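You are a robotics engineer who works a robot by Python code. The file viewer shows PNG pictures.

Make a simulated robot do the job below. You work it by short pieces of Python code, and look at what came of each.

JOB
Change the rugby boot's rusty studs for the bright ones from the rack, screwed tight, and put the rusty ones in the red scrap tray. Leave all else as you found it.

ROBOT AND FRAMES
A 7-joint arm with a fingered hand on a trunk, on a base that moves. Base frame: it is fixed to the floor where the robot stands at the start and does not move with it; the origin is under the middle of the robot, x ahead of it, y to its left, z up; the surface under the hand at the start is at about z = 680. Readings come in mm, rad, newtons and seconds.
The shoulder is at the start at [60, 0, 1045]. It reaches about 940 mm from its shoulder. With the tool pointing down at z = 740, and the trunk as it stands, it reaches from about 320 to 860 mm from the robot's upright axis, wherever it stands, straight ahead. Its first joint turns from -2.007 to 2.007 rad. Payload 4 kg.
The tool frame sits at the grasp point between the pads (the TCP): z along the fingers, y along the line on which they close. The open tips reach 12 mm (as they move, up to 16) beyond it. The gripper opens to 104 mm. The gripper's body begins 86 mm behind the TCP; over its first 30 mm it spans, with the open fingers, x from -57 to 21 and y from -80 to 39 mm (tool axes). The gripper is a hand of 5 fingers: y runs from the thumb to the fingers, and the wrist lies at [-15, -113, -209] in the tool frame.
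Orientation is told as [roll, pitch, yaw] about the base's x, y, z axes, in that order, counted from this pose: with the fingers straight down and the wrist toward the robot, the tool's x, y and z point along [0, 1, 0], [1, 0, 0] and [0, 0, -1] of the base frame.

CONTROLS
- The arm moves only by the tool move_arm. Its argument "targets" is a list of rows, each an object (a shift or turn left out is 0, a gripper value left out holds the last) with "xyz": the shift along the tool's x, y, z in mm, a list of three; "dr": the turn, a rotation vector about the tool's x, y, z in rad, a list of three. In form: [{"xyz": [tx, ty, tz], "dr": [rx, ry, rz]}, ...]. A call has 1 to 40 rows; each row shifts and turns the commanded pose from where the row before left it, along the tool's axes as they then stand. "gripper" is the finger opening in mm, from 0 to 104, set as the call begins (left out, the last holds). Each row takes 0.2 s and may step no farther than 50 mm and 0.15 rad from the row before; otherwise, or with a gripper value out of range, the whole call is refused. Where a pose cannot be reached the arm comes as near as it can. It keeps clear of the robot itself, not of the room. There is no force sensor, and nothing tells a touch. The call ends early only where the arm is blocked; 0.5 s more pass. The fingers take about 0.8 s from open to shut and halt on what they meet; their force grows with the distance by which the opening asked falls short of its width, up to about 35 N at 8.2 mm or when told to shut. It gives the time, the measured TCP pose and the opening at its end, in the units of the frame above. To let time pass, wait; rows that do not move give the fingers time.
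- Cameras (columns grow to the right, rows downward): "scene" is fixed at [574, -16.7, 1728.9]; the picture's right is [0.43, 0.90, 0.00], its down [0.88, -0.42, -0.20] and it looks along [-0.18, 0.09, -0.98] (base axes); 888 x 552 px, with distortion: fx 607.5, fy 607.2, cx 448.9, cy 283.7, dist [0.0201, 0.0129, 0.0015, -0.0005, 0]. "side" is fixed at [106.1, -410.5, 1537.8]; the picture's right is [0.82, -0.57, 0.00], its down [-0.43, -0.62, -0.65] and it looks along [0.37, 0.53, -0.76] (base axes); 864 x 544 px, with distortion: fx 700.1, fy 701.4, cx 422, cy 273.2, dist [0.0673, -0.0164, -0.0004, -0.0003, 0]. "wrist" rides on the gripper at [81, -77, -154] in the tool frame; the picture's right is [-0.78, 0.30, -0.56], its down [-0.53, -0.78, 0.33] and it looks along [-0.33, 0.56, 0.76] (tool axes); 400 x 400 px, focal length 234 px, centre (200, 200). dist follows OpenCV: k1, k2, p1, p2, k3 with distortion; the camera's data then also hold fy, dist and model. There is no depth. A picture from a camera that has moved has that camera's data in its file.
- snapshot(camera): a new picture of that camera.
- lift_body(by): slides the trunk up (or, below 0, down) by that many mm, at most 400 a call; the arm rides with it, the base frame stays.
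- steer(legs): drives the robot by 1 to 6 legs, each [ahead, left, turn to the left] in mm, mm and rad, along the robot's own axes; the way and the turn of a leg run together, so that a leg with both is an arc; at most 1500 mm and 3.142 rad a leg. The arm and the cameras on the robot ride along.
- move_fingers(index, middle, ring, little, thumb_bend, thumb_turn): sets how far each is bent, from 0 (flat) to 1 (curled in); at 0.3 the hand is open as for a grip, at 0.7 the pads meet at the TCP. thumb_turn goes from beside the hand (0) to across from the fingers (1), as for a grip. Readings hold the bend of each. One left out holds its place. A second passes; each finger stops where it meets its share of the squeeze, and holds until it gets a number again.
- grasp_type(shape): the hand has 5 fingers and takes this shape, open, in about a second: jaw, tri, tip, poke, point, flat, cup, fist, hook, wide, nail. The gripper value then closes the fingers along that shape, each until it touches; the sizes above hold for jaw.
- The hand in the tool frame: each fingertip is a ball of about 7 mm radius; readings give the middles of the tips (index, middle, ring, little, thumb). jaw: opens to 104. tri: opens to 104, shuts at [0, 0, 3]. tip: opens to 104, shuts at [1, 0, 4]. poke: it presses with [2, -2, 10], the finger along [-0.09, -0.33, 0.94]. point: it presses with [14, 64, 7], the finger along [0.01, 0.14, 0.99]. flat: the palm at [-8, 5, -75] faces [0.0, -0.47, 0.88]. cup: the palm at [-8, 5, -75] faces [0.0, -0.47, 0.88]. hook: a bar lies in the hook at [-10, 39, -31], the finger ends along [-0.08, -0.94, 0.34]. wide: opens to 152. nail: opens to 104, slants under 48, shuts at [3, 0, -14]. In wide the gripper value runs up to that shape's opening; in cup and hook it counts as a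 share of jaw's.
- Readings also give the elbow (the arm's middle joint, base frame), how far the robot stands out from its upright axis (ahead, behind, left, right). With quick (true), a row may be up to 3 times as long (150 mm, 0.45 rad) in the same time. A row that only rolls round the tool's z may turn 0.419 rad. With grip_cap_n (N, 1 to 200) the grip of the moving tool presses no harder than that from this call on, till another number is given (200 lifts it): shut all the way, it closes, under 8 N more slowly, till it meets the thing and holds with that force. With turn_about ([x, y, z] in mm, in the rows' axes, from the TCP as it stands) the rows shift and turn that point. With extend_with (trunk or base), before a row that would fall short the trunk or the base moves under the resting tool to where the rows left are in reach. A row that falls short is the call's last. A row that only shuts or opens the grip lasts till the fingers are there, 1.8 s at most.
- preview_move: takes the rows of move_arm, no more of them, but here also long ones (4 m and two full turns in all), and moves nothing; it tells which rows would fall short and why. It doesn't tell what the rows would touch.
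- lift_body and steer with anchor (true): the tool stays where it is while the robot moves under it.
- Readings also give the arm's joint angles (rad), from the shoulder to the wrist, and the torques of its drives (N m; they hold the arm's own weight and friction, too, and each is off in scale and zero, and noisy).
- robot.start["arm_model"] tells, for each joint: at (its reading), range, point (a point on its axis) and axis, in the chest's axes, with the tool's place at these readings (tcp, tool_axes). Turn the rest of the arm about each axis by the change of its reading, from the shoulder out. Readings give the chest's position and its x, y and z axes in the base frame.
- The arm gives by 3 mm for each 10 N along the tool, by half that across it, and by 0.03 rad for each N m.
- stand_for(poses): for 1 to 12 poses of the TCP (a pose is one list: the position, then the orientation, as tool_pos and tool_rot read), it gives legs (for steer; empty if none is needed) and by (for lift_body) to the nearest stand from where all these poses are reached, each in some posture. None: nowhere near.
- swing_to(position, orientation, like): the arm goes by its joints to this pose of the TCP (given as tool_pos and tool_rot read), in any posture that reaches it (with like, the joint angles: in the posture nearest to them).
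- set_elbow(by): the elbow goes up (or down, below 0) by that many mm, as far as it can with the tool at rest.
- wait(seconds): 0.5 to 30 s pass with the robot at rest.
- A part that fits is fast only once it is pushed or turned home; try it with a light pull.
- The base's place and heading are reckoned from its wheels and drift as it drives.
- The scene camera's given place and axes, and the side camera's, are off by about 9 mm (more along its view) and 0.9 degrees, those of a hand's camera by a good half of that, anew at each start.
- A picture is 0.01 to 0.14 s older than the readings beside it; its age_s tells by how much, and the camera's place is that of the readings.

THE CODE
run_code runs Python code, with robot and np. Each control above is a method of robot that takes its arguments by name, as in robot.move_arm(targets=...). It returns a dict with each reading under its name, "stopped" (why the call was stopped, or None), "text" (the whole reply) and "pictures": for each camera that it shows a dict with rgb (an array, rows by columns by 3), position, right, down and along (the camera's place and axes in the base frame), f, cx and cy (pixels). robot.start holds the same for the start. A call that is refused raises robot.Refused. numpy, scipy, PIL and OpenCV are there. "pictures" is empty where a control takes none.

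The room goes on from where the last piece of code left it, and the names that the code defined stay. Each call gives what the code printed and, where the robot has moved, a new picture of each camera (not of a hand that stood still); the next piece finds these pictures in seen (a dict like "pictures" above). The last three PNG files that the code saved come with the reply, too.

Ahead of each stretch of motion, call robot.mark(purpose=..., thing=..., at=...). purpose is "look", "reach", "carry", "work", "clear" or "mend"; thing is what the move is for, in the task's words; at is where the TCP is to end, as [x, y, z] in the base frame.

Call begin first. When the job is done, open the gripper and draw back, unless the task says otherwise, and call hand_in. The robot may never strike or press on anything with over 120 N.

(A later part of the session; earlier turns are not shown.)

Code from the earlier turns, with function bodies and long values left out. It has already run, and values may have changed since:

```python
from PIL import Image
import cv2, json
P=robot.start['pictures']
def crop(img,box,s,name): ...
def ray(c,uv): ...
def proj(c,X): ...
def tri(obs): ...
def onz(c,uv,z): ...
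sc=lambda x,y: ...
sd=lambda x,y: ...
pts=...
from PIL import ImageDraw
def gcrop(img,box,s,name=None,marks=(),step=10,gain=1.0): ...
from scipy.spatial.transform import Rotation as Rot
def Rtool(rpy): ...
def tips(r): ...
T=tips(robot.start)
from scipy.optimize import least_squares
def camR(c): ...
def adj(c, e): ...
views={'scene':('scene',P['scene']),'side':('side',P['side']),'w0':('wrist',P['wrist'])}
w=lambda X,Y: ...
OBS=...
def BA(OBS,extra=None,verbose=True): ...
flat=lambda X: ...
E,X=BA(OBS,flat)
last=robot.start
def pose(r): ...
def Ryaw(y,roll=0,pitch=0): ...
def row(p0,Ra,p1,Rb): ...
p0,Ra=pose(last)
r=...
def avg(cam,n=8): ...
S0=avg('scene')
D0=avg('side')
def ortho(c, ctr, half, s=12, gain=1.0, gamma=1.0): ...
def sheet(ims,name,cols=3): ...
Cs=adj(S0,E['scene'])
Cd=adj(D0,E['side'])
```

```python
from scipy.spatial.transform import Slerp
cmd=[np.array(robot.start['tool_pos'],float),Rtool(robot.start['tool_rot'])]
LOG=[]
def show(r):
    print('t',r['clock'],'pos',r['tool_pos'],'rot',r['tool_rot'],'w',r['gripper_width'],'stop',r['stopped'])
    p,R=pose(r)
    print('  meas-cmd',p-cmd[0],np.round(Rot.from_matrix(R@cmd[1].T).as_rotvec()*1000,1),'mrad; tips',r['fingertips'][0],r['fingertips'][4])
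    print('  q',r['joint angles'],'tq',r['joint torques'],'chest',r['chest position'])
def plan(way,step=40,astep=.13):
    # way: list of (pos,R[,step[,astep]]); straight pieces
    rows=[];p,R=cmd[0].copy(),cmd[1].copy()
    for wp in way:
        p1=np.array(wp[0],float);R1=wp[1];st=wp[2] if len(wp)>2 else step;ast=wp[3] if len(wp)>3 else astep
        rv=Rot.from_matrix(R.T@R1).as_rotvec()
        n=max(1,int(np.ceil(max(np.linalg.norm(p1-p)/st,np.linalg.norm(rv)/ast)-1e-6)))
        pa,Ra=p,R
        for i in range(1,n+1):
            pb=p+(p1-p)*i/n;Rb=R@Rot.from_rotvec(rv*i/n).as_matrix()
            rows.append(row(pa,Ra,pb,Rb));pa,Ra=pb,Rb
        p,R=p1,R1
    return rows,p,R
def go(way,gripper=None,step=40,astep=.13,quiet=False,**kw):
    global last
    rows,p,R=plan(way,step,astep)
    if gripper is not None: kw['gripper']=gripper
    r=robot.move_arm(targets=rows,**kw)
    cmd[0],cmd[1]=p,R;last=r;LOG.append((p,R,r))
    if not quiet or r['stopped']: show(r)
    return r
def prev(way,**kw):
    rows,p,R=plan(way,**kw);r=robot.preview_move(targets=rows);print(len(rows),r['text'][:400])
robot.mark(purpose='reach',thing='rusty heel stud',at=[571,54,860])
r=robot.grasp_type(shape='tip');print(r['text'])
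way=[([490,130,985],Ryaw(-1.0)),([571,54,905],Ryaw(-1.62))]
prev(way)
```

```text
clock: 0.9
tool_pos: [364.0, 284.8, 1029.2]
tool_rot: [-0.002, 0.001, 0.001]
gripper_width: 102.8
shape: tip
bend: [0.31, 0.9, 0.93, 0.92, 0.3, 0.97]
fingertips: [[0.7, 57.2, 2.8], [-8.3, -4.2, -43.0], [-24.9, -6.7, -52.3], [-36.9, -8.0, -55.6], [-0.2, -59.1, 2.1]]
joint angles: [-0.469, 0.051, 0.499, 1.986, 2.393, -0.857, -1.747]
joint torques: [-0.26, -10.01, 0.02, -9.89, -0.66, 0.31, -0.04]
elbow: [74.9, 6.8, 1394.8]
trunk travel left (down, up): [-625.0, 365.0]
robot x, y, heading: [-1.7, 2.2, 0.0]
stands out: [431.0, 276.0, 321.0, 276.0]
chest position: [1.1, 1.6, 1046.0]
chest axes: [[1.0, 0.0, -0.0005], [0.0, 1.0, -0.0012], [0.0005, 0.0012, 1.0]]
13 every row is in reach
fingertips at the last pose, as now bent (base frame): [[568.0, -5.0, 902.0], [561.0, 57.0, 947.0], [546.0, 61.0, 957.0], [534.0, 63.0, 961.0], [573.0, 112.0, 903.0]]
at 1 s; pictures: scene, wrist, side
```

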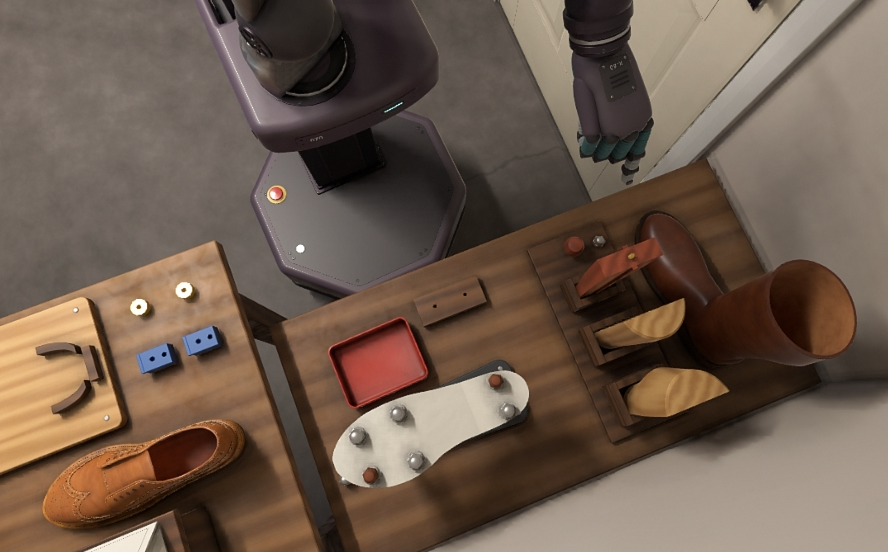

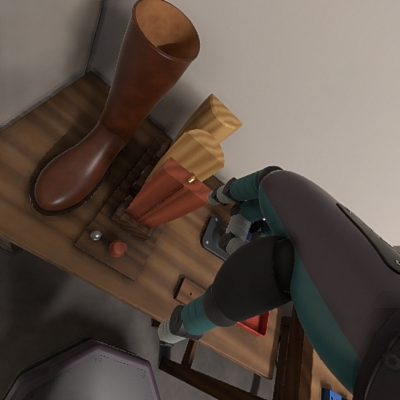

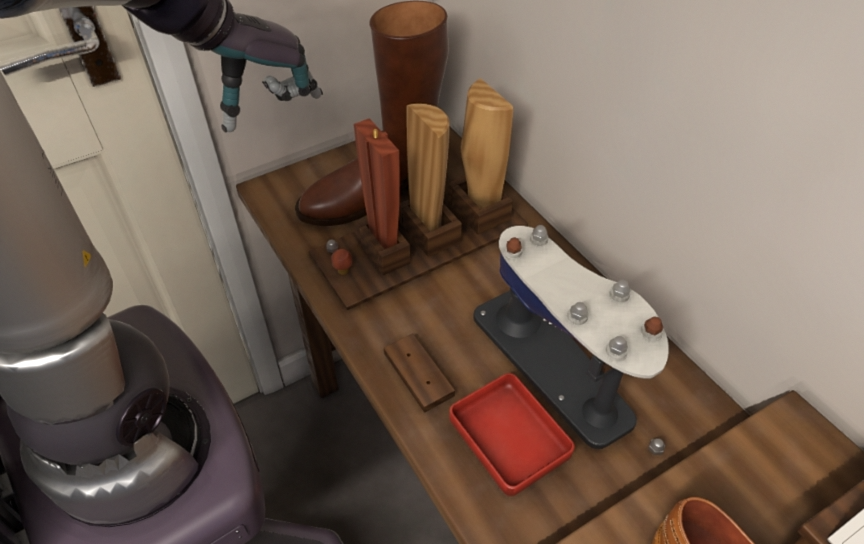

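```python
r=go(way,gripper=36)
print(r['text'])
```

```text
t 4.2 pos [570.6, 55.7, 903.1] rot [0.0, -0.003, -1.619] w 34.4 stop None
  meas-cmd [-0.4  1.7 -1.9] [-3.   0.1  1. ] mrad; tips [-0.8, 25.0, 3.6] [0.2, -25.9, 2.9]
  q [-0.253, 0.738, 0.11, 1.412, 2.457, -1.346, -0.897] tq [-0.86, -24.26, -0.34, -8.39, -0.63, -0.65, 0.06] chest [0.6, 0.5, 1044.8]
clock: 4.2
tool_pos: [570.6, 55.7, 903.1]
tool_rot: [0.0, -0.003, -1.619]
gripper_width: 34.4
shape: tip
bend: [0.56, 0.93, 0.95, 0.96, 0.57, 1.0]
fingertips: [[-0.8, 25.0, 3.6], [-8.9, -3.8, -46.9], [-25.4, -7.5, -56.5], [-36.6, -7.9, -62.2], [0.2, -25.9, 2.9]]
joint angles: [-0.253, 0.738, 0.11, 1.412, 2.457, -1.346, -0.897]
joint torques: [-0.86, -24.26, -0.34, -8.39, -0.63, -0.65, 0.06]
elbow: [287.1, 59.9, 1304.5]
joints allow a turn about the tool's z of: [4.189, -2.269]
trunk travel left (down, up): [-625.0, 365.0]
robot x, y, heading: [-1.7, 2.2, 0.0]
stands out: [618.0, 276.0, 276.0, 276.0]
chest position: [0.6, 0.5, 1044.8]
chest axes: [[1.0, 0.0, -0.0017], [0.0, 1.0, -0.0011], [0.0017, 0.0011, 1.0]]
at 4 s; pictures: scene, wrist, side
```

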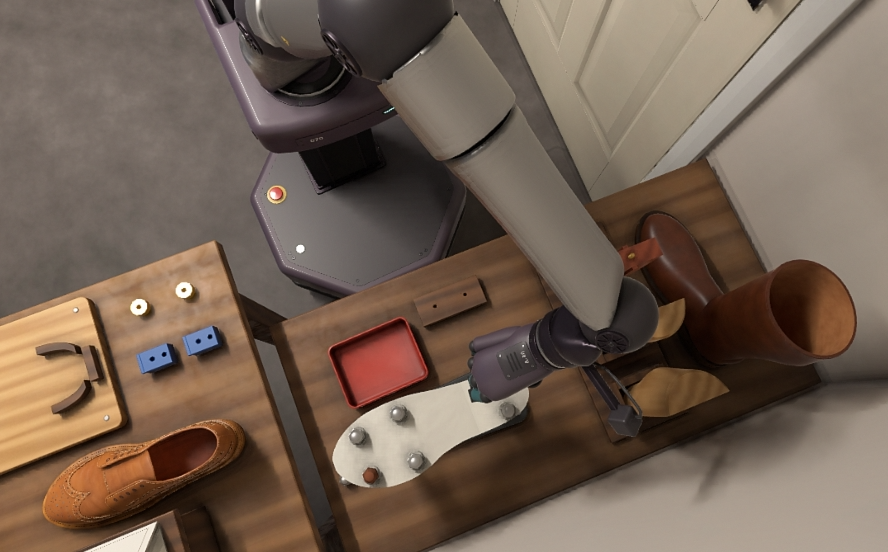

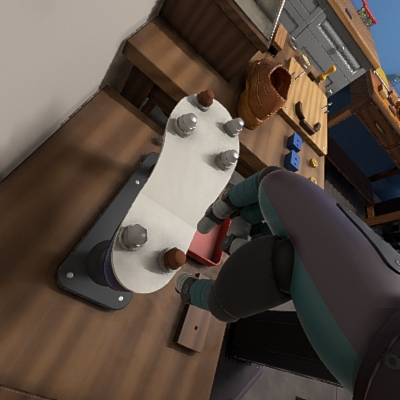

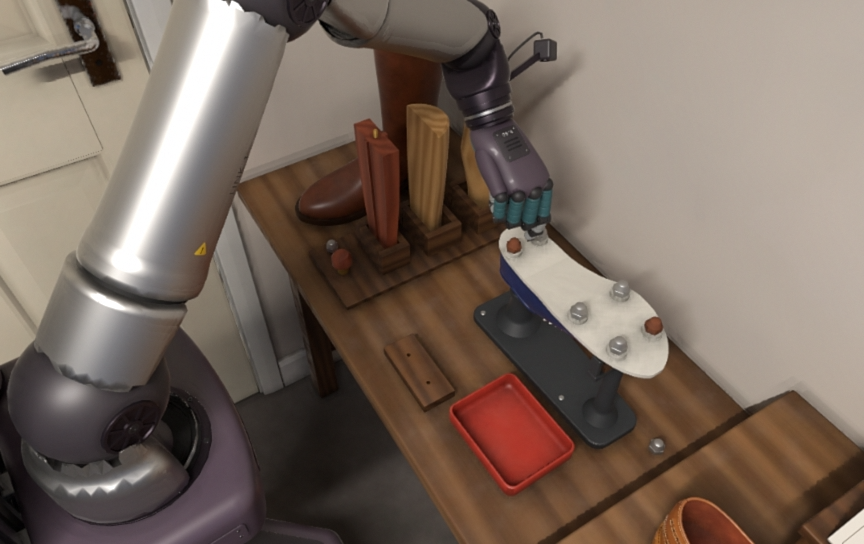

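```python
W1=avg('wrist');D1=avg('side',4);S1=avg('scene',4);r1=last
Cw=adj(W1,E['wrist']);T1=tips(r1)
mk=proj(Cw,[X[k] for k in X]+[T1[0],T1[4]])
gcrop(W1['rgb'],(105,195,235,325),8,'a.png',mk,gain=1.2)
gcrop(W1['rgb'],(160,80,255,180),10,'b.png',mk,gain=1.2)
gcrop(W1['rgb'],(50,230,250,360),6,'c.png',mk,gain=1.5)
```

```text
wrist diff 7.30218125
side diff 0.8354949618736384
scene diff 0.7983316196631414
at 4 s; pictures: a.png, b.png, c.png
```

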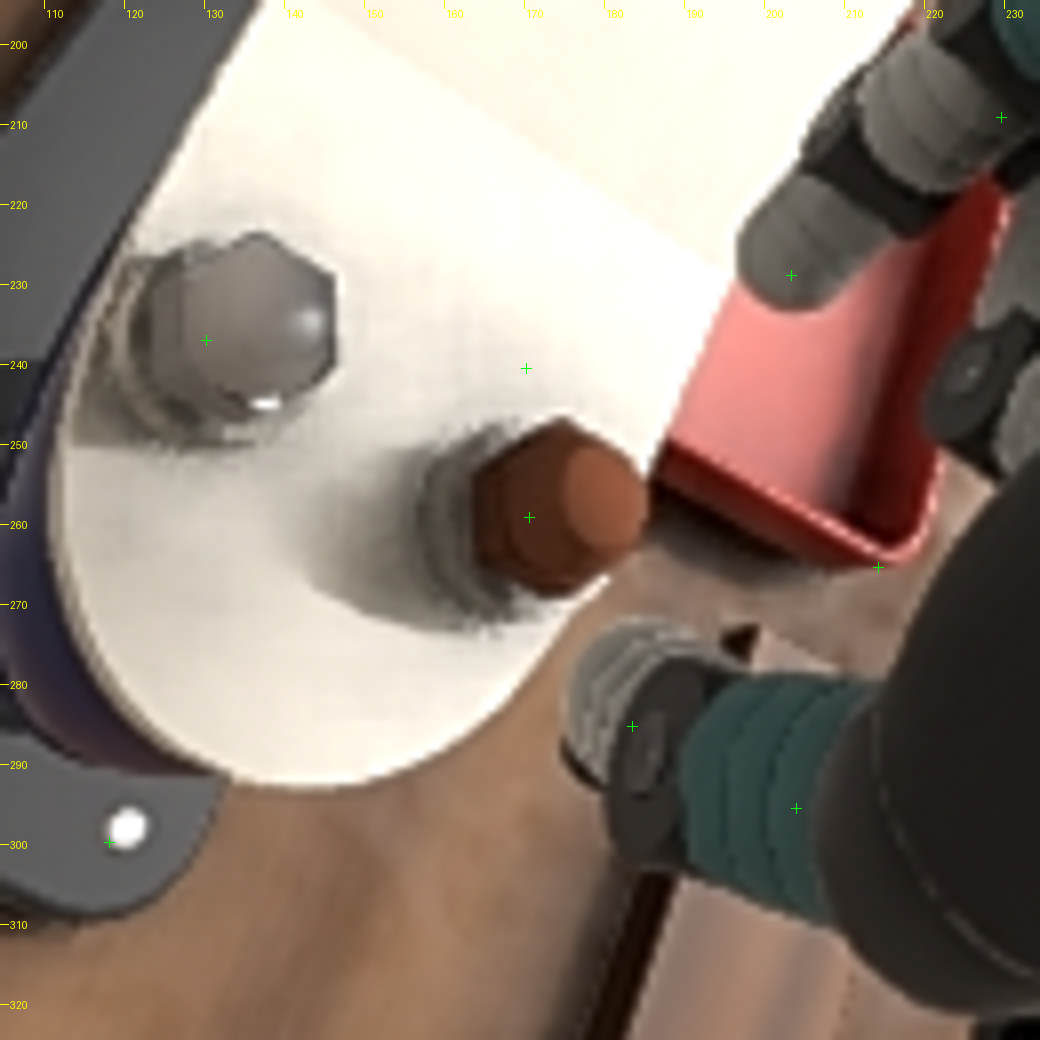

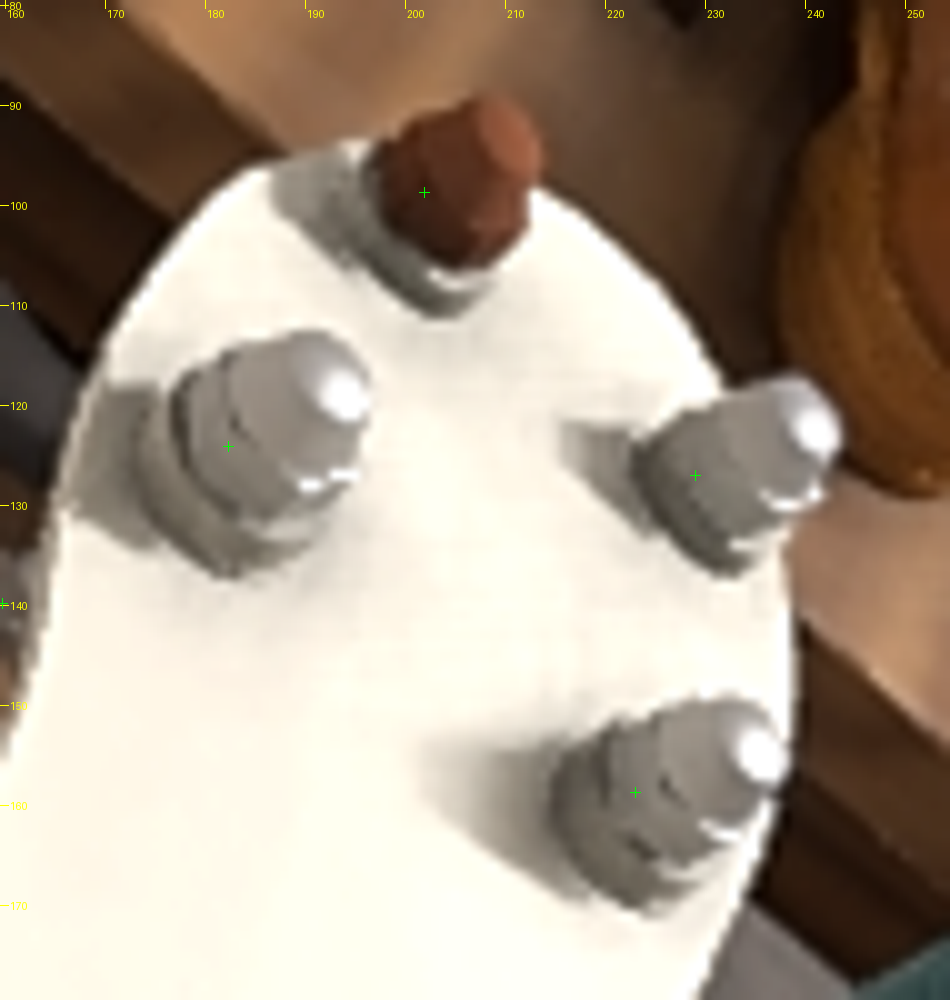

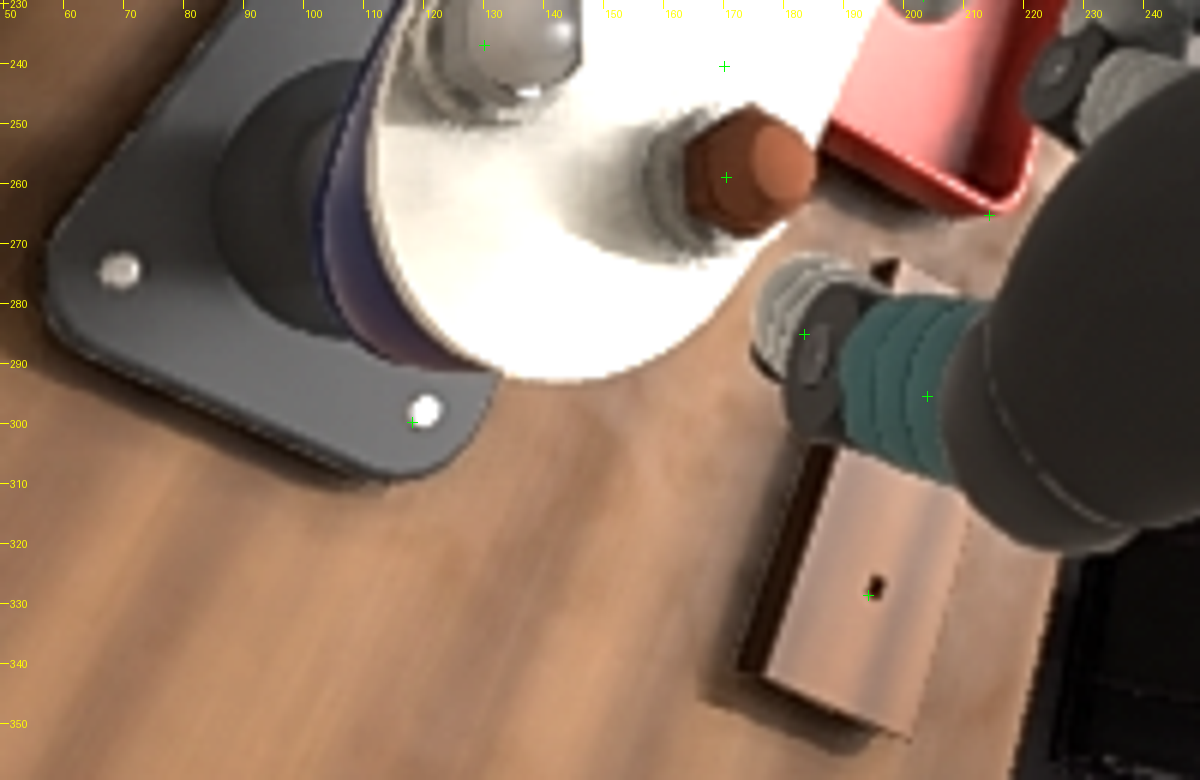

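```python
from scipy.spatial import ConvexHull
def rust_contour(c,uv,rad,s=6,n=48,dbg=None):
    x0,y0=int(uv[0])-rad,int(uv[1])-rad
    a=c['rgb'][y0:y0+2*rad+1,x0:x0+2*rad+1].astype(np.float32)
    a=cv2.resize(a,None,fx=s,fy=s,interpolation=cv2.INTER_CUBIC)
    g=cv2.GaussianBlur(a[...,2],(0,0),1.5)   # blue channel: stud dark, sole bright
    ctr=np.array([(uv[0]-x0+.5)*s-.5,(uv[1]-y0+.5)*s-.5]);out=[]
    for th in np.linspace(0,2*np.pi,n,endpoint=False):
        t=np.arange(0,(rad-1)*s,.5);d=np.array([np.cos(th),np.sin(th)]);q=(ctr+t[:,None]*d).astype(np.float32)
        pr=cv2.remap(g,q[None,:,0],q[None,:,1],cv2.INTER_LINEAR)[0]
        col=cv2.remap(a,q[None,:,0],q[None,:,1],cv2.INTER_LINEAR)[0]
        sat=(col[:,0]-col[:,2])/(col[:,0]+1)
        k=np.argmax(sat<.38)
        if k==0: continue
        lo,hi=max(k-2*s*2,0),min(k+2*s*2,len(t)-1)
        gr=np.gradient(pr)[lo:hi];j=lo+np.argmax(gr)
        if gr.max()*2*s<18 or j in(lo,hi-1): continue
        out.append((q[j]+.5)/s-.5+[x0,y0])
    return np.array(out)
views['w1']=('wrist',W1);views['scene']=('scene',S0);views['side']=('side',D0)
SIL=[('scene','H',rust_contour(S0,pts['rustH'][0],14)),('scene','T',rust_contour(S0,pts['rustT'][0],14)),
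('side','H',rust_contour(D0,pts['rustH'][1],15)),('side','T',rust_contour(D0,pts['rustT'][1],16)),
('w1','H',rust_contour(W1,(174,258),19)),('w1','T',rust_contour(W1,(205,97),16))]
ims=[]
for v,n,c in SIL:
    u,vv=c.mean(0).astype(int);ims.append(gcrop(views[v][1]['rgb'],(u-17,vv-17,u+17,vv+17),11,None,c))
sheet(ims,'a.png')
```

```text
at 4 s; pictures: a.png
```

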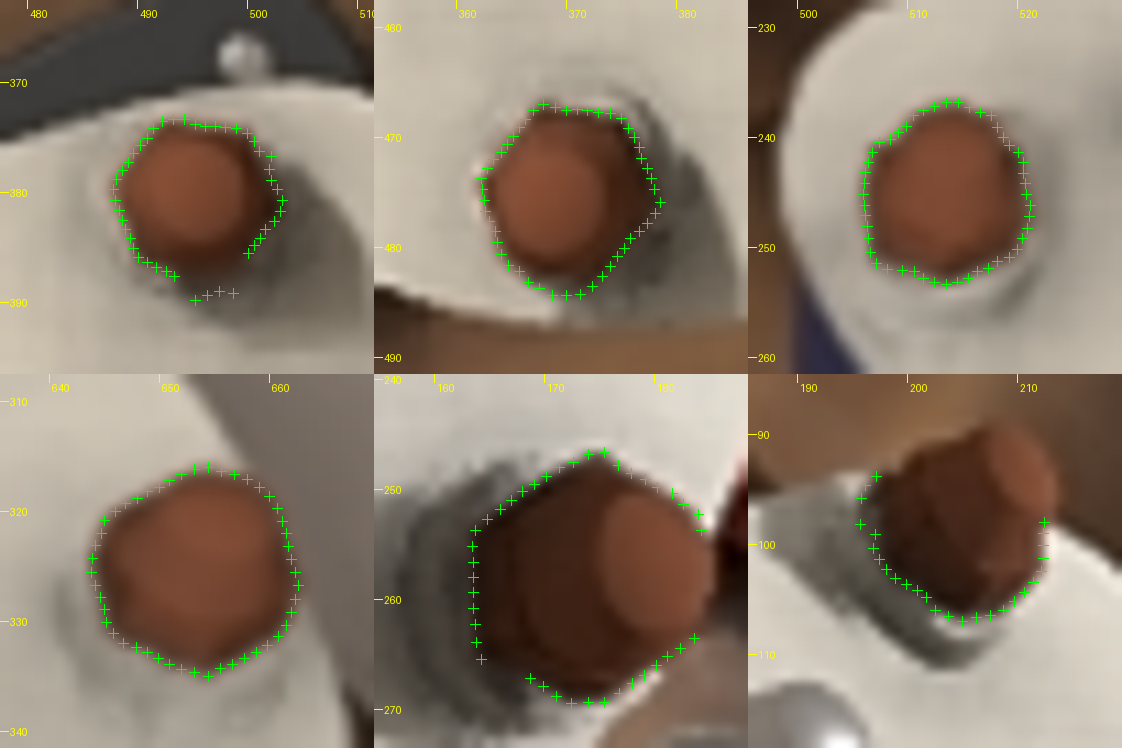

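```python
SIL[4]=('w1','H',np.vstack([SIL[4][2],[(185.3,257),(185.2,260)]]))
SIL[5]=('w1','T',np.vstack([SIL[5][2][SIL[5][2][:,0]>196.5],[(208,88.8),(212,91.5),(213.7,96),(202,90.5)]]))
def stud_pts(p,yaw,sh,R=None):
    af,h1,r2,h2=sh
    a=yaw+np.pi/6+np.arange(6)*np.pi/3   # yaw = direction of a flat's normal
    hx=np.stack([np.cos(a),np.sin(a)],1)*af/np.sqrt(3)
    b=np.linspace(0,2*np.pi,24,endpoint=False)
    Q=np.vstack([np.c_[hx,np.zeros(6)],np.c_[hx,np.full(6,h1)],np.c_[r2*np.cos(b),r2*np.sin(b),np.full(24,h2)]])
    if R is not None: Q=Q@R.T
    return Q+p
def hull_dist(uv,q):
    eq=ConvexHull(uv).equations
    return (q@eq[:,:2].T+eq[:,2]).max(1)
OBS2=[o for o in OBS if not(isinstance(o[1],str) and o[1] in('rustH','rustT','bH','b1','b2','b3'))]
OBS2+=[('w1','screw',(120.25,298.1),.3),('w1','screw2',(69.3,274.5),.4),('w0','screw2',(216,218.8),.4),('w1','holeL',(195.5,327.3),.3),
('w1',T1[0],(204.2,226),1.0),('w1',T1[4],(184.8,281),1.2),('w1','trayA',(216,262.5),1.5),
('w1','rk1',(50+765/6-.5,230+675/6-.5),.8),('w0','rk1',w(538,592),.8),('scene','rk1',sc(707,168),.8),('side','rk1',sd(135,402),.8),
('w1','rk2',(50+908/6-.5,230+738/6-.5),.8),('w0','rk2',w(503,675),.8),('scene','rk2',sc(665,62),.8),('side','rk2',sd(42,445),.8)]
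sig={'scene':[6,6,10,.01,.01,.01],'side':[6,6,10,.01,.01,.01],'wrist':[4,4,5,.006,.006,.006]}
def BA2(OBS,SIL,studs0,extra=None,verbose=True,poseSig=(.3,.001)):
    names=sorted({o[1] for o in OBS if isinstance(o[1],str)})
    X0=[tri([(views[o[0]][1],o[2]) for o in OBS if isinstance(o[1],str) and o[1]==n])[0] for n in names]
    cams=['scene','side','wrist'];sn=list(studs0);wv=[v for v in views if views[v][0]=='wrist']
    nX=3*len(names);nS=4*len(sn)
    def unpack(x):
        E={c:x[6*i:6*i+6]*np.array(sig[c]) for i,c in enumerate(cams)}
        X=dict(zip(names,x[18:18+nX].reshape(-1,3)));St=dict(zip(sn,x[18+nX:18+nX+nS].reshape(-1,4)))
        sh=x[18+nX+nS:18+nX+nS+4];pe=dict(zip(wv,x[22+nX+nS:].reshape(-1,6)))
        return E,X,St,sh,pe
    ps=np.repeat(poseSig,3)
    def f(x):
        E,X,St,sh,pe=unpack(x);C={v:adj(c,E[k]+(pe[v]*ps if v in pe else 0)) for v,(k,c) in views.items()}
        r=[x[:18]]
        for v,p,uv,s in OBS: r.append((proj(C[v],X[p] if isinstance(p,str) else p)[0]-uv)/s)
        for v,n,q in SIL: r.append(hull_dist(proj(C[v],stud_pts(St[n][:3],St[n][3],sh)),q)/.6)
        r.append((sh-[19,7,6,14])/[1,3,2,4]);r+=list(pe.values())
        if extra: r.append(np.array(extra(X)))
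        return np.concatenate(r)
    s=least_squares(f,np.r_[np.zeros(18),np.ravel(X0),np.ravel([studs0[n] for n in sn]),[19,7,6,14],np.zeros(6*len(wv))],loss='soft_l1',f_scale=1.5,x_scale='jac')
    E,X,St,sh,pe=unpack(s.x)
    cov=np.linalg.pinv(s.jac.T@s.jac);sv=np.sqrt(np.diag(cov))
    if verbose:
        for k in E: print(k,E[k][:3],np.degrees(E[k][3:]))
        for i,n in enumerate(names): print(n,X[n],sv[18+3*i:21+3*i])
        for i,n in enumerate(sn): print(n,St[n][:3],np.degrees(St[n][3]),sv[18+nX+4*i:22+nX+4*i])
        print('shape',sh)
        r=s.fun[18:18+2*len(OBS)].reshape(-1,2)
        for o,q in zip(OBS,r):
            if np.abs(q).max()>1.5: print('res',o[0],o[1],q*o[3])
    return E,X,St,sh
flat=lambda X:[(X['holeL'][2]-X[k][2])/.5 for k in('holeR','rk1','rk2')]+[(X['trayA'][2]-X[k][2])/1 for k in('trayB','trayC','trayD')]+[(X['screw'][2]-X['screw2'][2])/.3]
E,X,St,sh=BA2(OBS2,SIL,{'H':[571,54,855,.47],'T':[611,-150,871,.47]},flat)
ims=[]
for v,n,c in SIL:
    u,vv=c.mean(0).astype(int);C=adj(views[v][1],E[views[v][0]]);ims.append(gcrop(views[v][1]['rgb'],(u-17,vv-17,u+17,vv+17),11,None,proj(C,stud_pts(St[n][:3],St[n][3],sh))))
sheet(ims,'a.png')
```

```text
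scene [-6.29 -0.58 22.37] [-0.56  0.21 -0.36]
side [ -3.39 -10.35   3.38] [ 0.2  -0.27  0.23]
wrist [ 0.79 -6.01 -1.83] [-0.09  0.5  -0.33]
bc [390.99 218.51 686.88] [1.47 1.55 3.41]
holeL [416.97  85.66 695.44] [0.85 0.74 2.35]
holeR [413.44  31.52 695.51] [1.24 1.12 2.38]
knob [424.08 284.86 718.39] [1.33 1.5  2.99]
loose1 [ 605.35 -217.17  692.67] [2.01 1.72 3.83]
loose2 [432.38 332.77 700.7 ] [1.38 1.52 3.08]
pin [500.   279.89 931.99] [1.15 1.11 1.65]
rk1 [444.19 113.09 695.36] [1.1  1.02 2.38]
rk2 [394.61 116.96 695.26] [1.1  1.   2.37]
screw [553.77  84.54 693.82] [0.84 0.8  2.82]
screw2 [631.12  79.62 693.83] [1.1  1.04 2.84]
trayA [411.05 -26.01 704.03] [1.82 1.74 3.07]
trayB [511.85 -28.56 704.12] [2.01 1.98 3.17]
trayC [ 508.29 -159.76  704.06] [2.11 1.88 3.17]
trayD [ 404.93 -157.6   703.72] [2.08 1.84 3.14]
H [568.61  54.18 856.29] 24.59871090511906 [0.64 0.74 1.19 0.02]
T [ 608.   -149.13  873.39] 25.664269196231633 [1.1  1.31 1.51 0.03]
shape [18.39  6.64  5.8  14.86]
res w0 [ 422.91  273.55 1024.52] [ 0.1  -2.68]
res w0 [ 304.8   284.34 1026.6 ] [ 2.19 -4.24]
res side rk1 [-1.43 -0.23]
at 4 s; pictures: a.png
```

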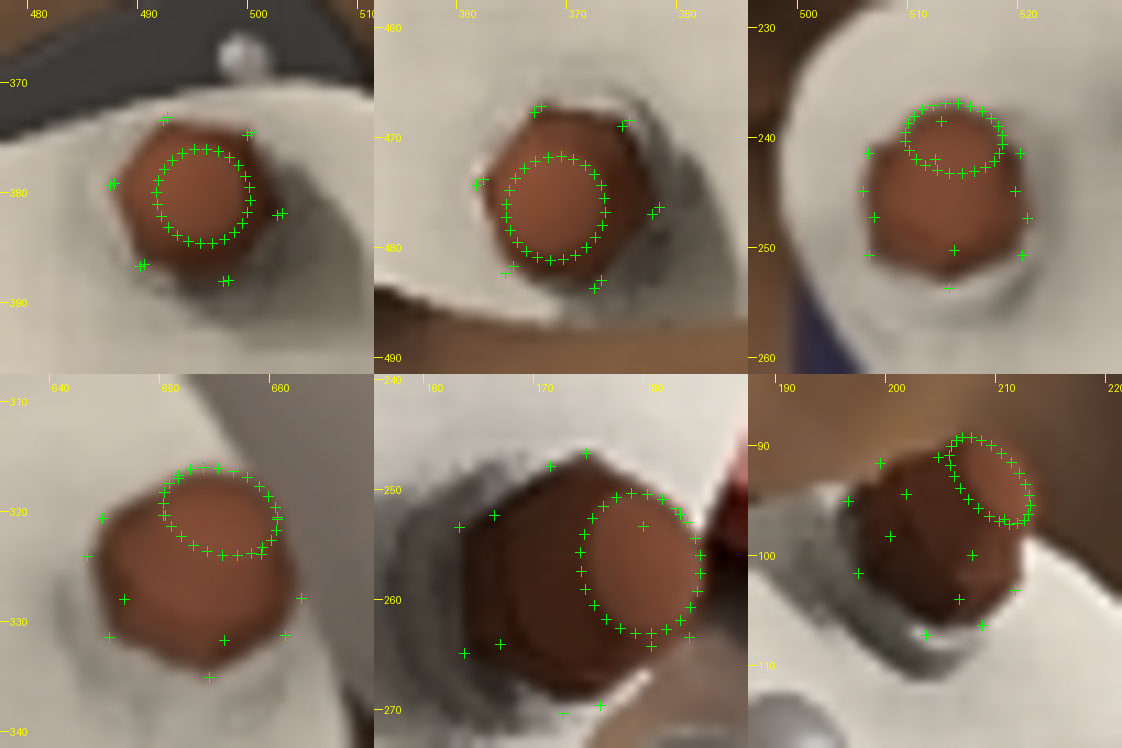

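```python
Hc=St['H'][:3].copy()
off=np.array(last['tool_pos'])-cmd[0]
tgt=np.array([Hc[0],Hc[1],865.5])-off
r=go([(tgt+[0,0,14],Ryaw(-1.66),14),(tgt,Ryaw(-1.66),7)])
def wshow(name='a.png',extra=None,box=(150,195,250,305),s=9,gain=1.3,n=3):
    c=avg('wrist',n);C=adj(c,E['wrist']);Tt=tips(last)
    mk=[Tt[0],Tt[4]]+([] if extra is None else list(extra))
    gcrop(c['rgb'],box,s,name,proj(C,mk),gain=gain);return c
W2=wshow(extra=stud_pts(Hc,St['H'][3],sh));r2=last
D2=avg('side',3);gcrop(D2['rgb'],(480,200,570,290),10,'b.png',proj(adj(D2,E['side']),tips(last)[[0,4]]))
```

```text
t 6.3 pos [568.8, 53.0, 867.1] rot [-0.003, 0.002, -1.658] w 34.4 stop None
  meas-cmd [-0.21  0.52 -0.3 ] [2.3 2.8 2. ] mrad; tips [-0.8, 25.0, 3.6] [0.2, -25.9, 2.9]
  q [-0.244, 0.798, 0.108, 1.431, 2.454, -1.297, -0.829] tq [0.0, -25.74, -0.04, -7.63, -0.66, -0.64, 0.02] chest [0.7, 0.4, 1044.8]
wrist diff 1.0591875
side diff 0.8325213042392883
at 6 s; pictures: scene, wrist, side, a.png, b.png
```

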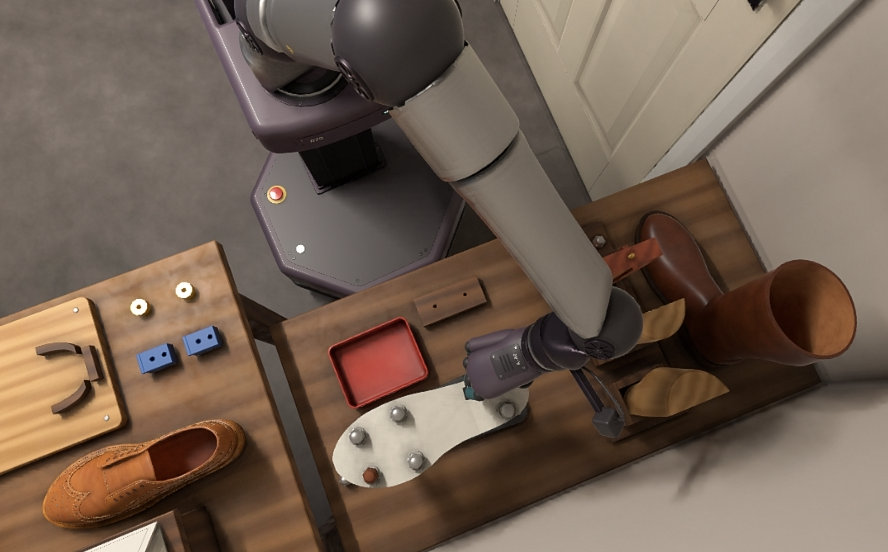

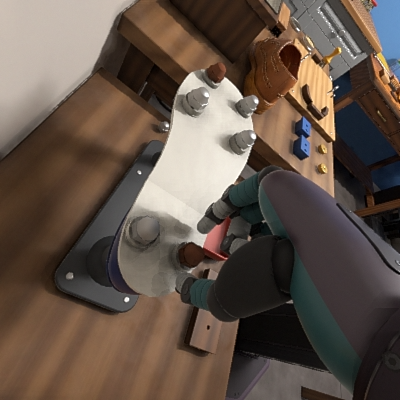

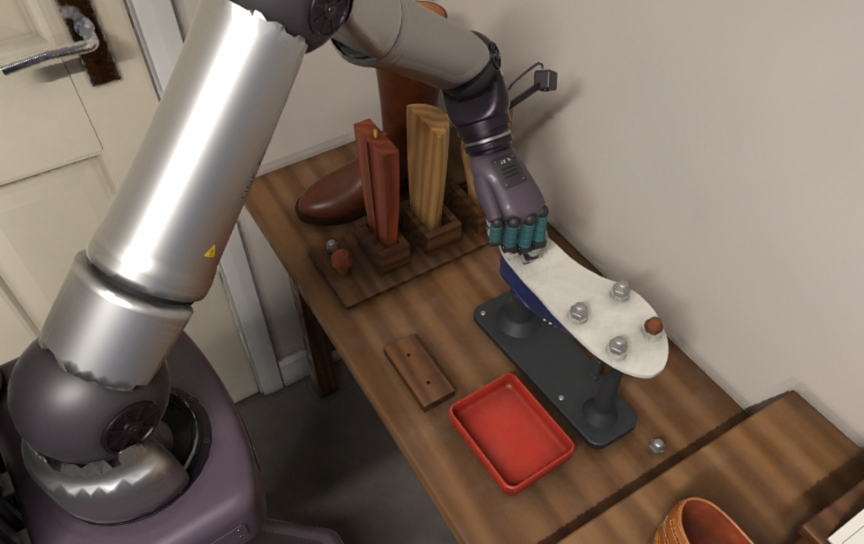

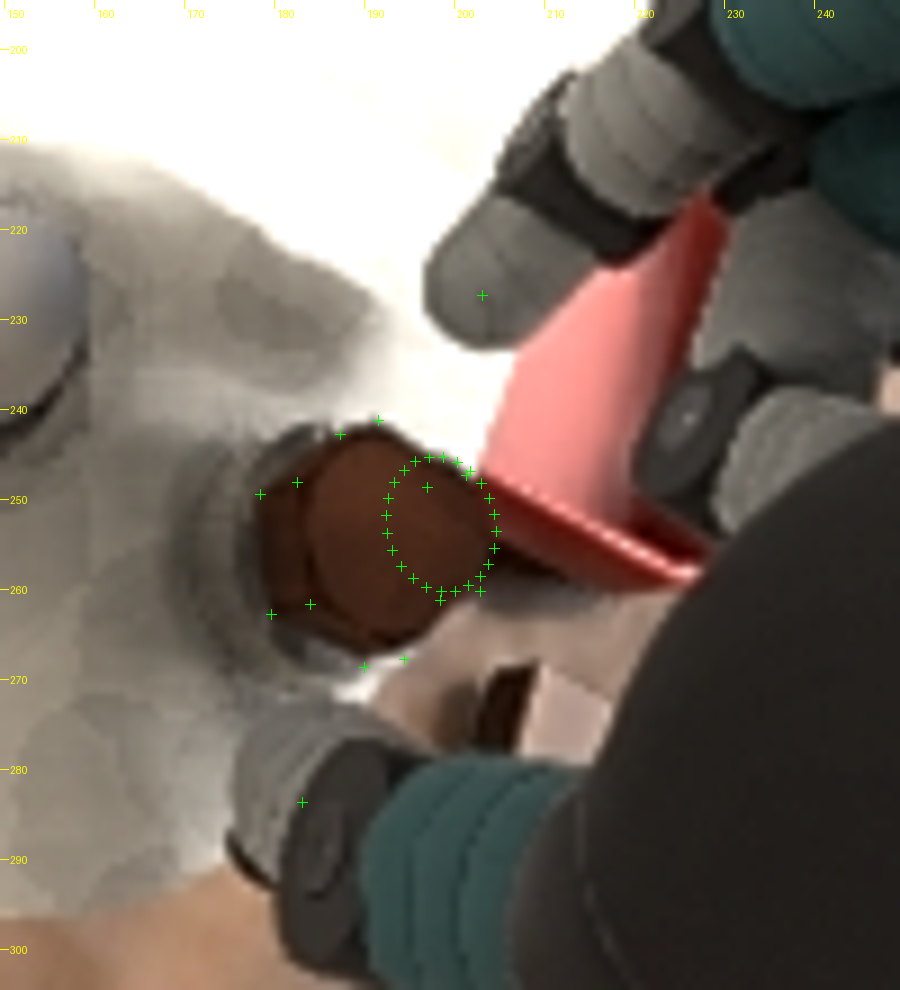

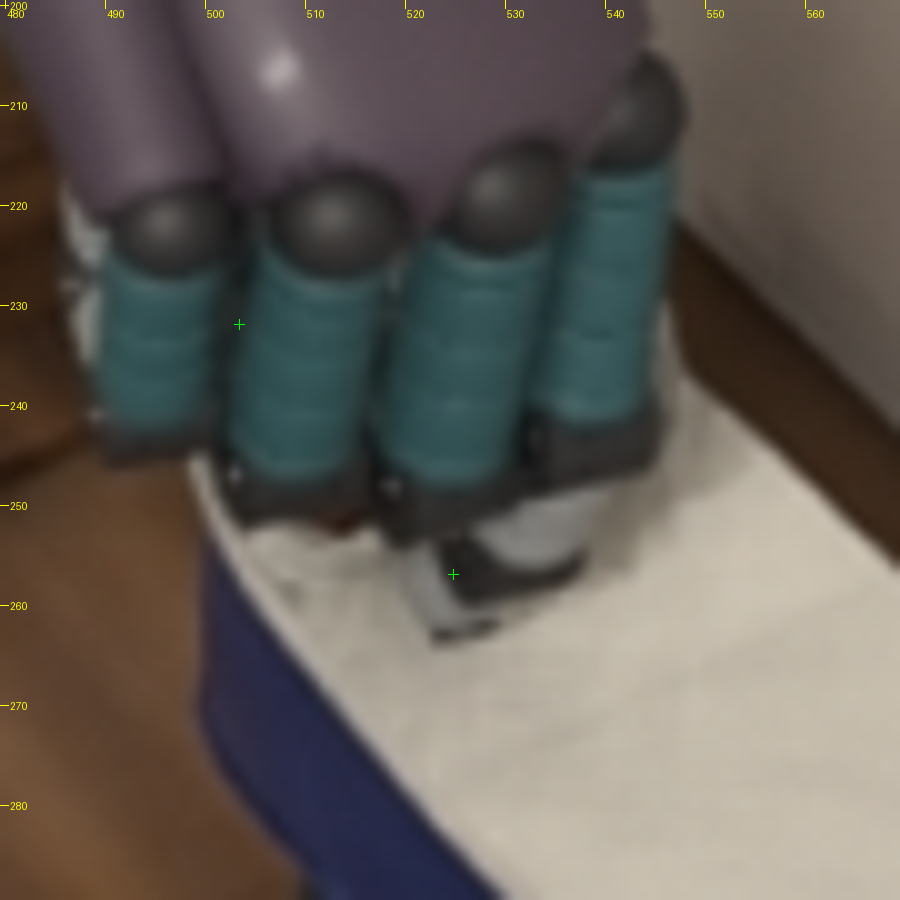

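```python
r=go([([568.7,54.0,865.2],Ryaw(-1.66))],gripper=28)
r=go([(cmd[0],cmd[1])],gripper=0)
print(r['bend'])
W3=wshow(extra=stud_pts(Hc,St['H'][3],sh));r3=last
```

```text
t 7.1 pos [569.2, 53.4, 865.2] rot [-0.003, 0.002, -1.658] w 24.4 stop None
  meas-cmd [ 0.5 -0.6  0. ] [2.3 2.8 2. ] mrad; tips [-0.4, 19.0, 4.3] [0.0, -19.8, 2.3]
  q [-0.246, 0.801, 0.11, 1.429, 2.454, -1.297, -0.826] tq [0.06, -25.27, -0.29, -7.55, -0.7, -0.63, -0.06] chest [0.7, 0.6, 1044.8]
t 8.8 pos [567.1, 53.1, 864.7] rot [-0.003, 0.002, -1.658] w 10.7 stop None
  meas-cmd [-1.6 -0.9 -0.5] [2.3 2.8 2. ] mrad; tips [0.5, 12.0, 3.9] [-0.1, -14.5, 2.0]
  q [-0.248, 0.801, 0.11, 1.429, 2.454, -1.297, -0.824] tq [1.16, -26.38, -1.0, -7.6, -0.98, -0.9, 0.02] chest [0.8, 0.7, 1044.8]
[0.66, 0.97, 0.99, 1.0, 0.64, 1.0]
wrist diff 2.3800875
at 9 s; pictures: scene, wrist, side, a.png
```

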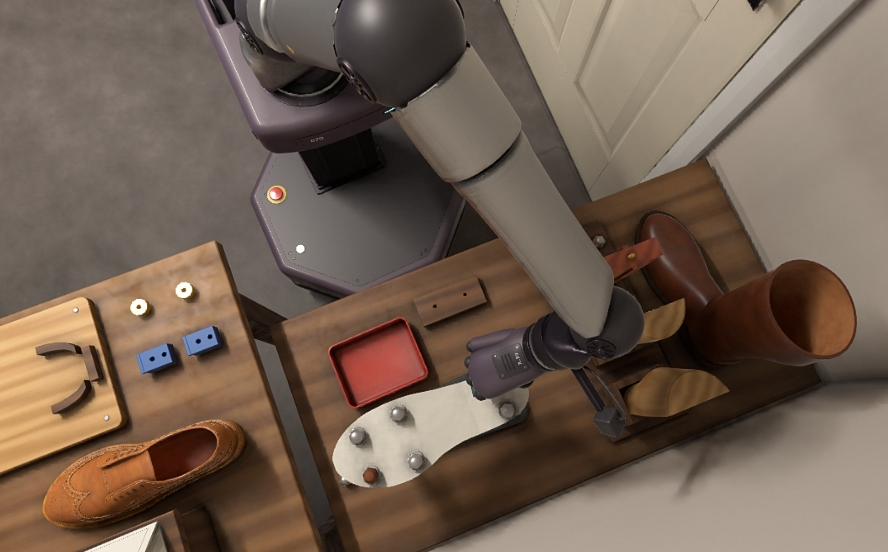

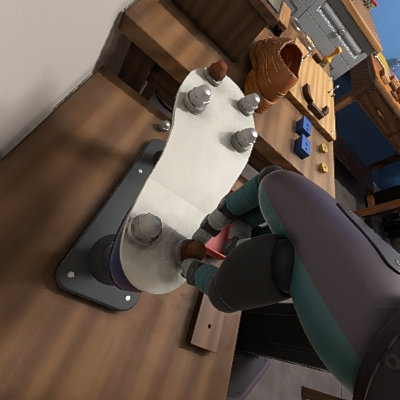

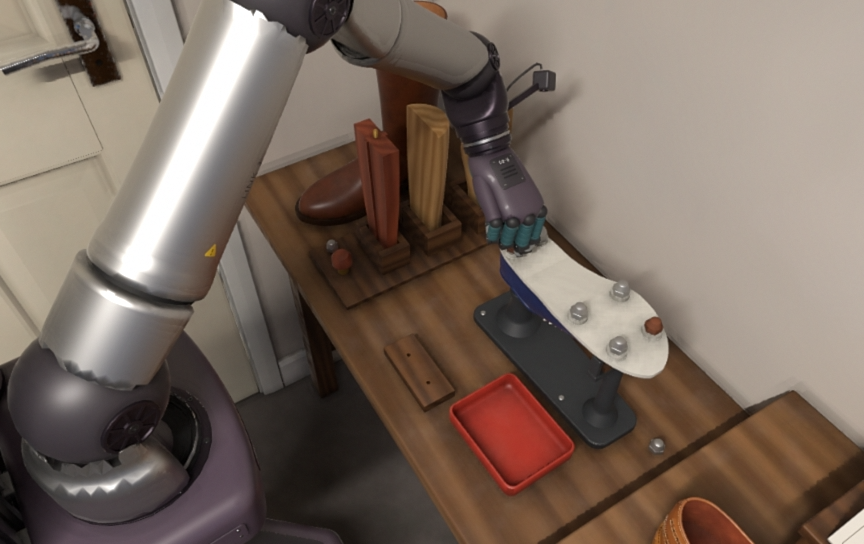

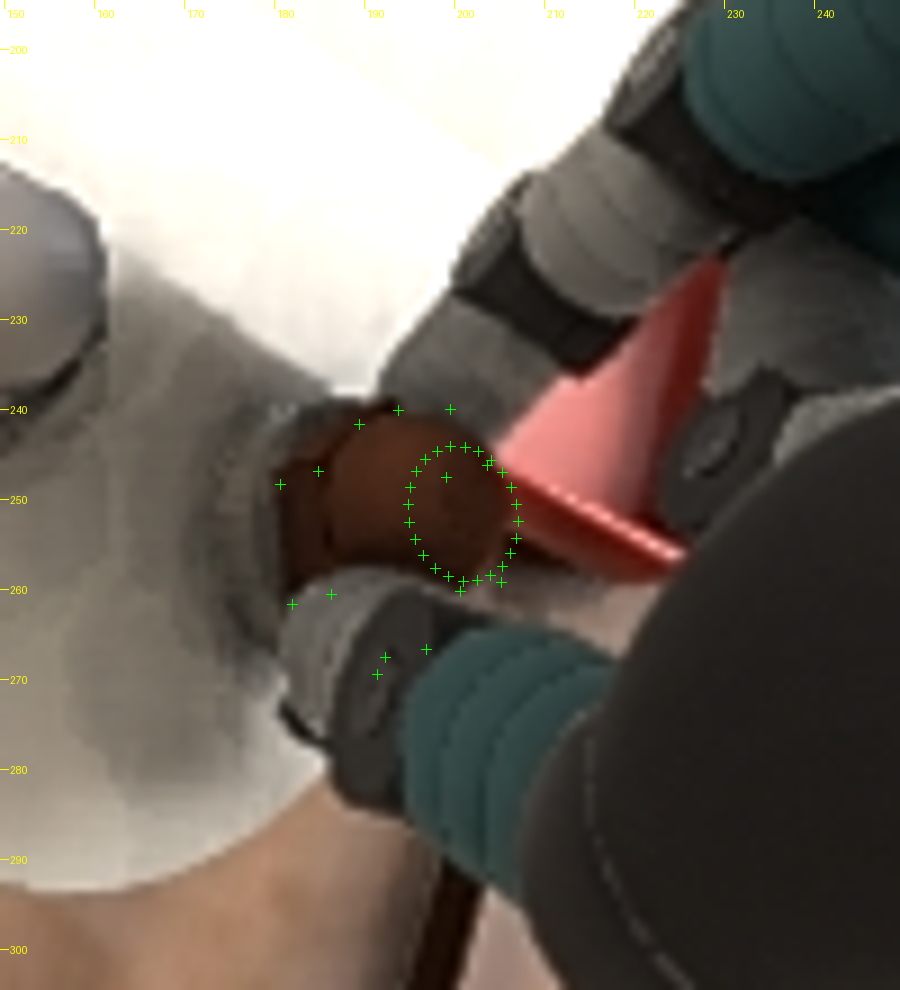

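```python
robot.mark(purpose='work',thing='rusty heel stud',at=[568.7,54.0,865.4])
r=go([([568.7,54.0,865.3],Ryaw(np.radians(-65)))],astep=.09)
print(r['bend'])
W4=wshow(extra=stud_pts(Hc,St['H'][3]+np.radians(30),sh),gain=1.6);r4=last
```

```text
t 10.6 pos [564.9, 53.9, 865.1] rot [-0.006, 0.003, -1.144] w 11.5 stop None
  meas-cmd [-3.8 -0.1 -0.2] [ 0.2  6.7 -9.5] mrad; tips [1.3, 13.0, 3.9] [8.7, -12.3, 2.0]
  q [-0.229, 0.677, 0.126, 1.667, 2.22, -0.976, -1.065] tq [0.29, -24.55, 0.19, -10.26, -1.53, 1.05, 0.08] chest [1.4, 0.5, 1046.2]
[0.66, 1.0, 1.0, 1.0, 0.65, 0.97]
wrist diff 0.83345
at 11 s; pictures: scene, wrist, side, a.png
```

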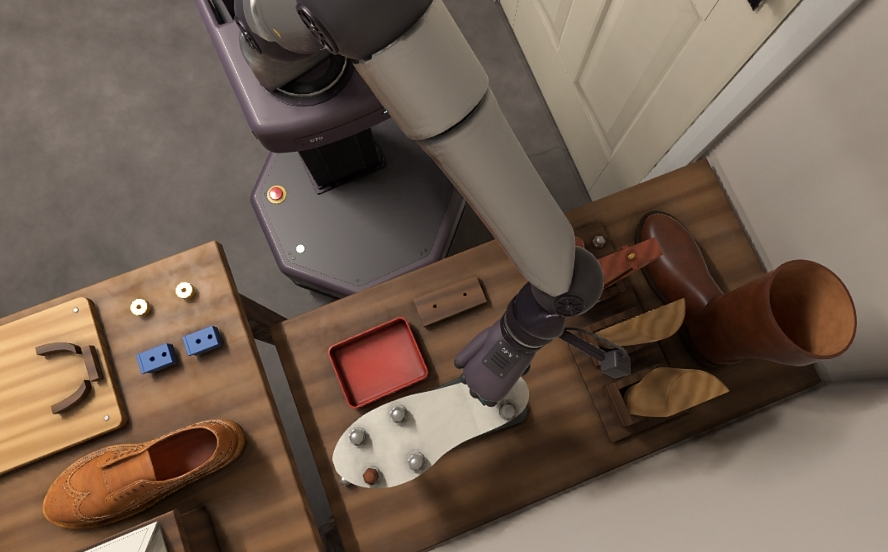

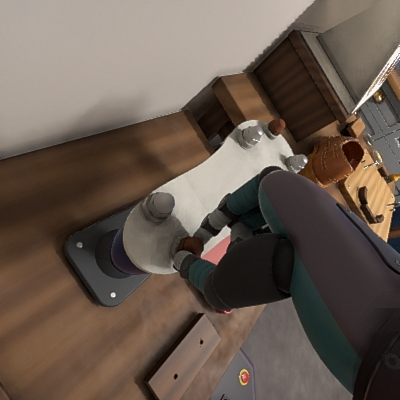

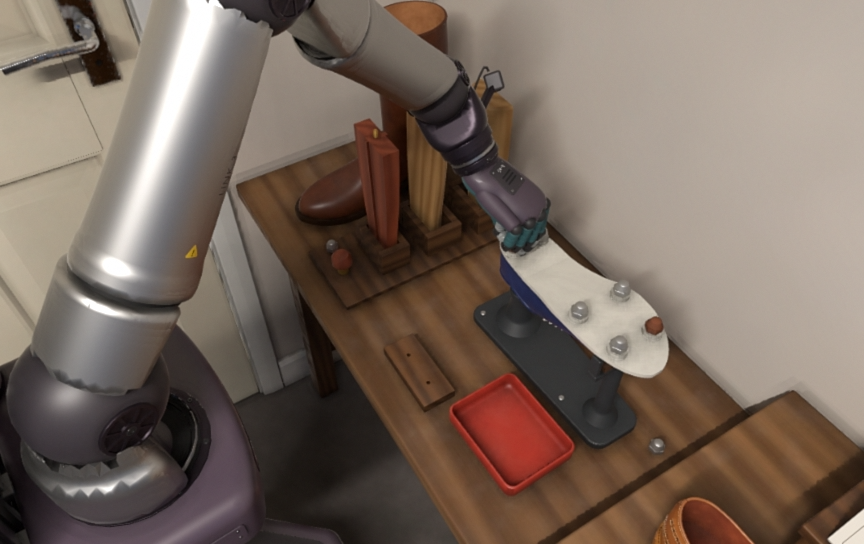

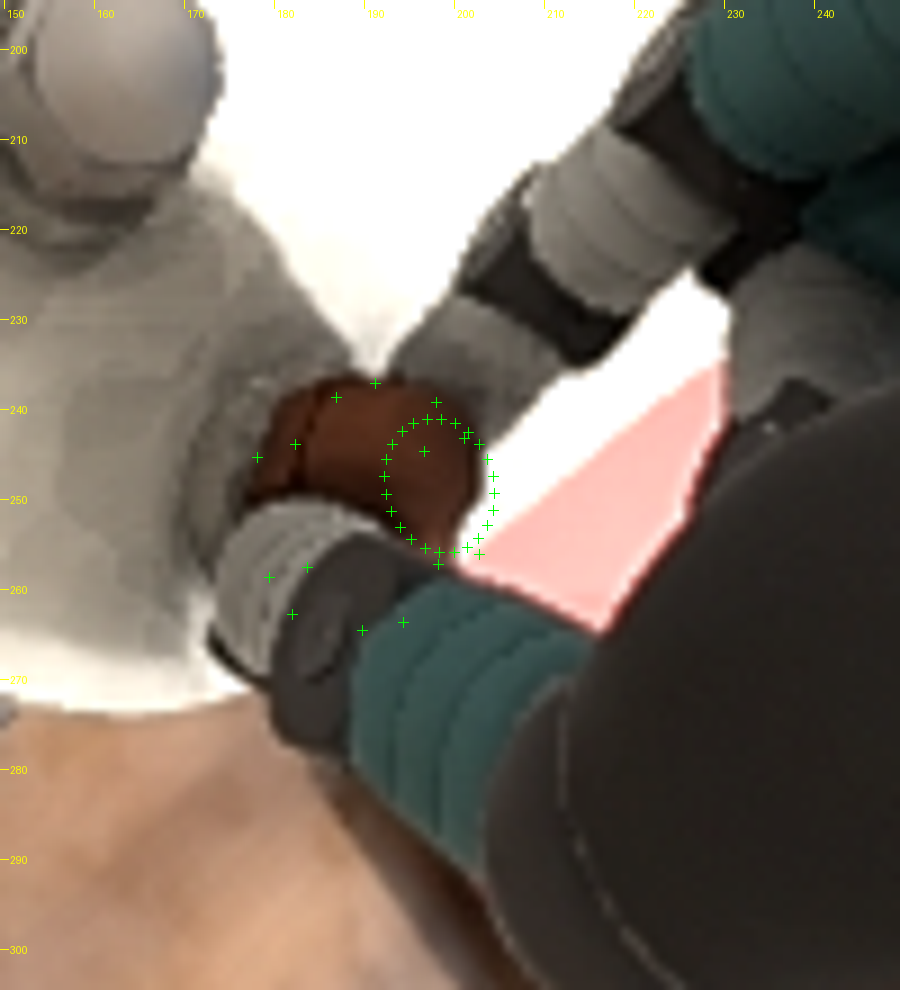

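```python
S4=avg('scene',4);D4=avg('side',4)
def shift(a,b,uv,r=12):
    x,y=int(uv[0]),int(uv[1])
    A=cv2.cvtColor(a['rgb'],cv2.COLOR_RGB2GRAY)[y-r:y+r,x-r:x+r].astype(np.float32)
    B=cv2.cvtColor(b['rgb'],cv2.COLOR_RGB2GRAY)[y-r:y+r,x-r:x+r].astype(np.float32)
    M=np.eye(2,3,dtype=np.float32)
    try: cc,M=cv2.findTransformECC(A,B,M,cv2.MOTION_TRANSLATION,(3,100,1e-6),None,3)
    except Exception as e: return None
    return np.round(M[:,2],2),round(cc,3)
for k in('rustT','b1','b2','b3','holeR','trayD','loose1'):
    print(k,shift(S0,S4,pts[k][0]),shift(D0,D4,pts[k][1]))
print('base plate',shift(D0,D4,(561,397),8),shift(D0,D4,(598,443)))
C=adj(W4,E['wrist'])
ims=[gcrop(W4['rgb'],(165,225,215,275),10,None,gain=2.8)]
for a in(0,10,20,30):
    ims.append(gcrop(W4['rgb'],(165,225,215,275),10,None,proj(C,stud_pts(Hc,St['H'][3]+np.radians(a),sh)[:12]),gain=2.8))
ims.append(gcrop(W3['rgb'],(165,225,215,275),10,None,gain=2.8))
sheet(ims,'a.png')
```

```text
scene diff 0.7986906743700222
side diff 0.8355878665123457
rustT (array([0.28, 0.53], dtype=float32), 0.984) (array([ 0.39, -0.09], dtype=float32), 0.965)
b1 (array([0.46, 0.68], dtype=float32), 0.991) (array([ 0.64, -0.92], dtype=float32), 0.982)
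b2 (array([0.24, 0.44], dtype=float32), 0.94) (array([ 0.63, -0.66], dtype=float32), 0.983)
b3 (array([0.39, 0.76], dtype=float32), 0.961) (array([ 0.44, -0.07], dtype=float32), 0.85)
holeR (array([-0.  ,  0.01], dtype=float32), 1.0) (array([-0.  , -0.01], dtype=float32), 0.999)
trayD (array([-0.03,  0.01], dtype=float32), 1.0) (array([-0.02, -0.  ], dtype=float32), 1.0)
loose1 (array([-0.03,  0.15], dtype=float32), 0.999) (array([0.01, 0.01], dtype=float32), 1.0)
base plate (array([-0.03,  0.02], dtype=float32), 1.0) (array([0.02, 0.02], dtype=float32), 1.0)
at 11 s; pictures: a.png
```

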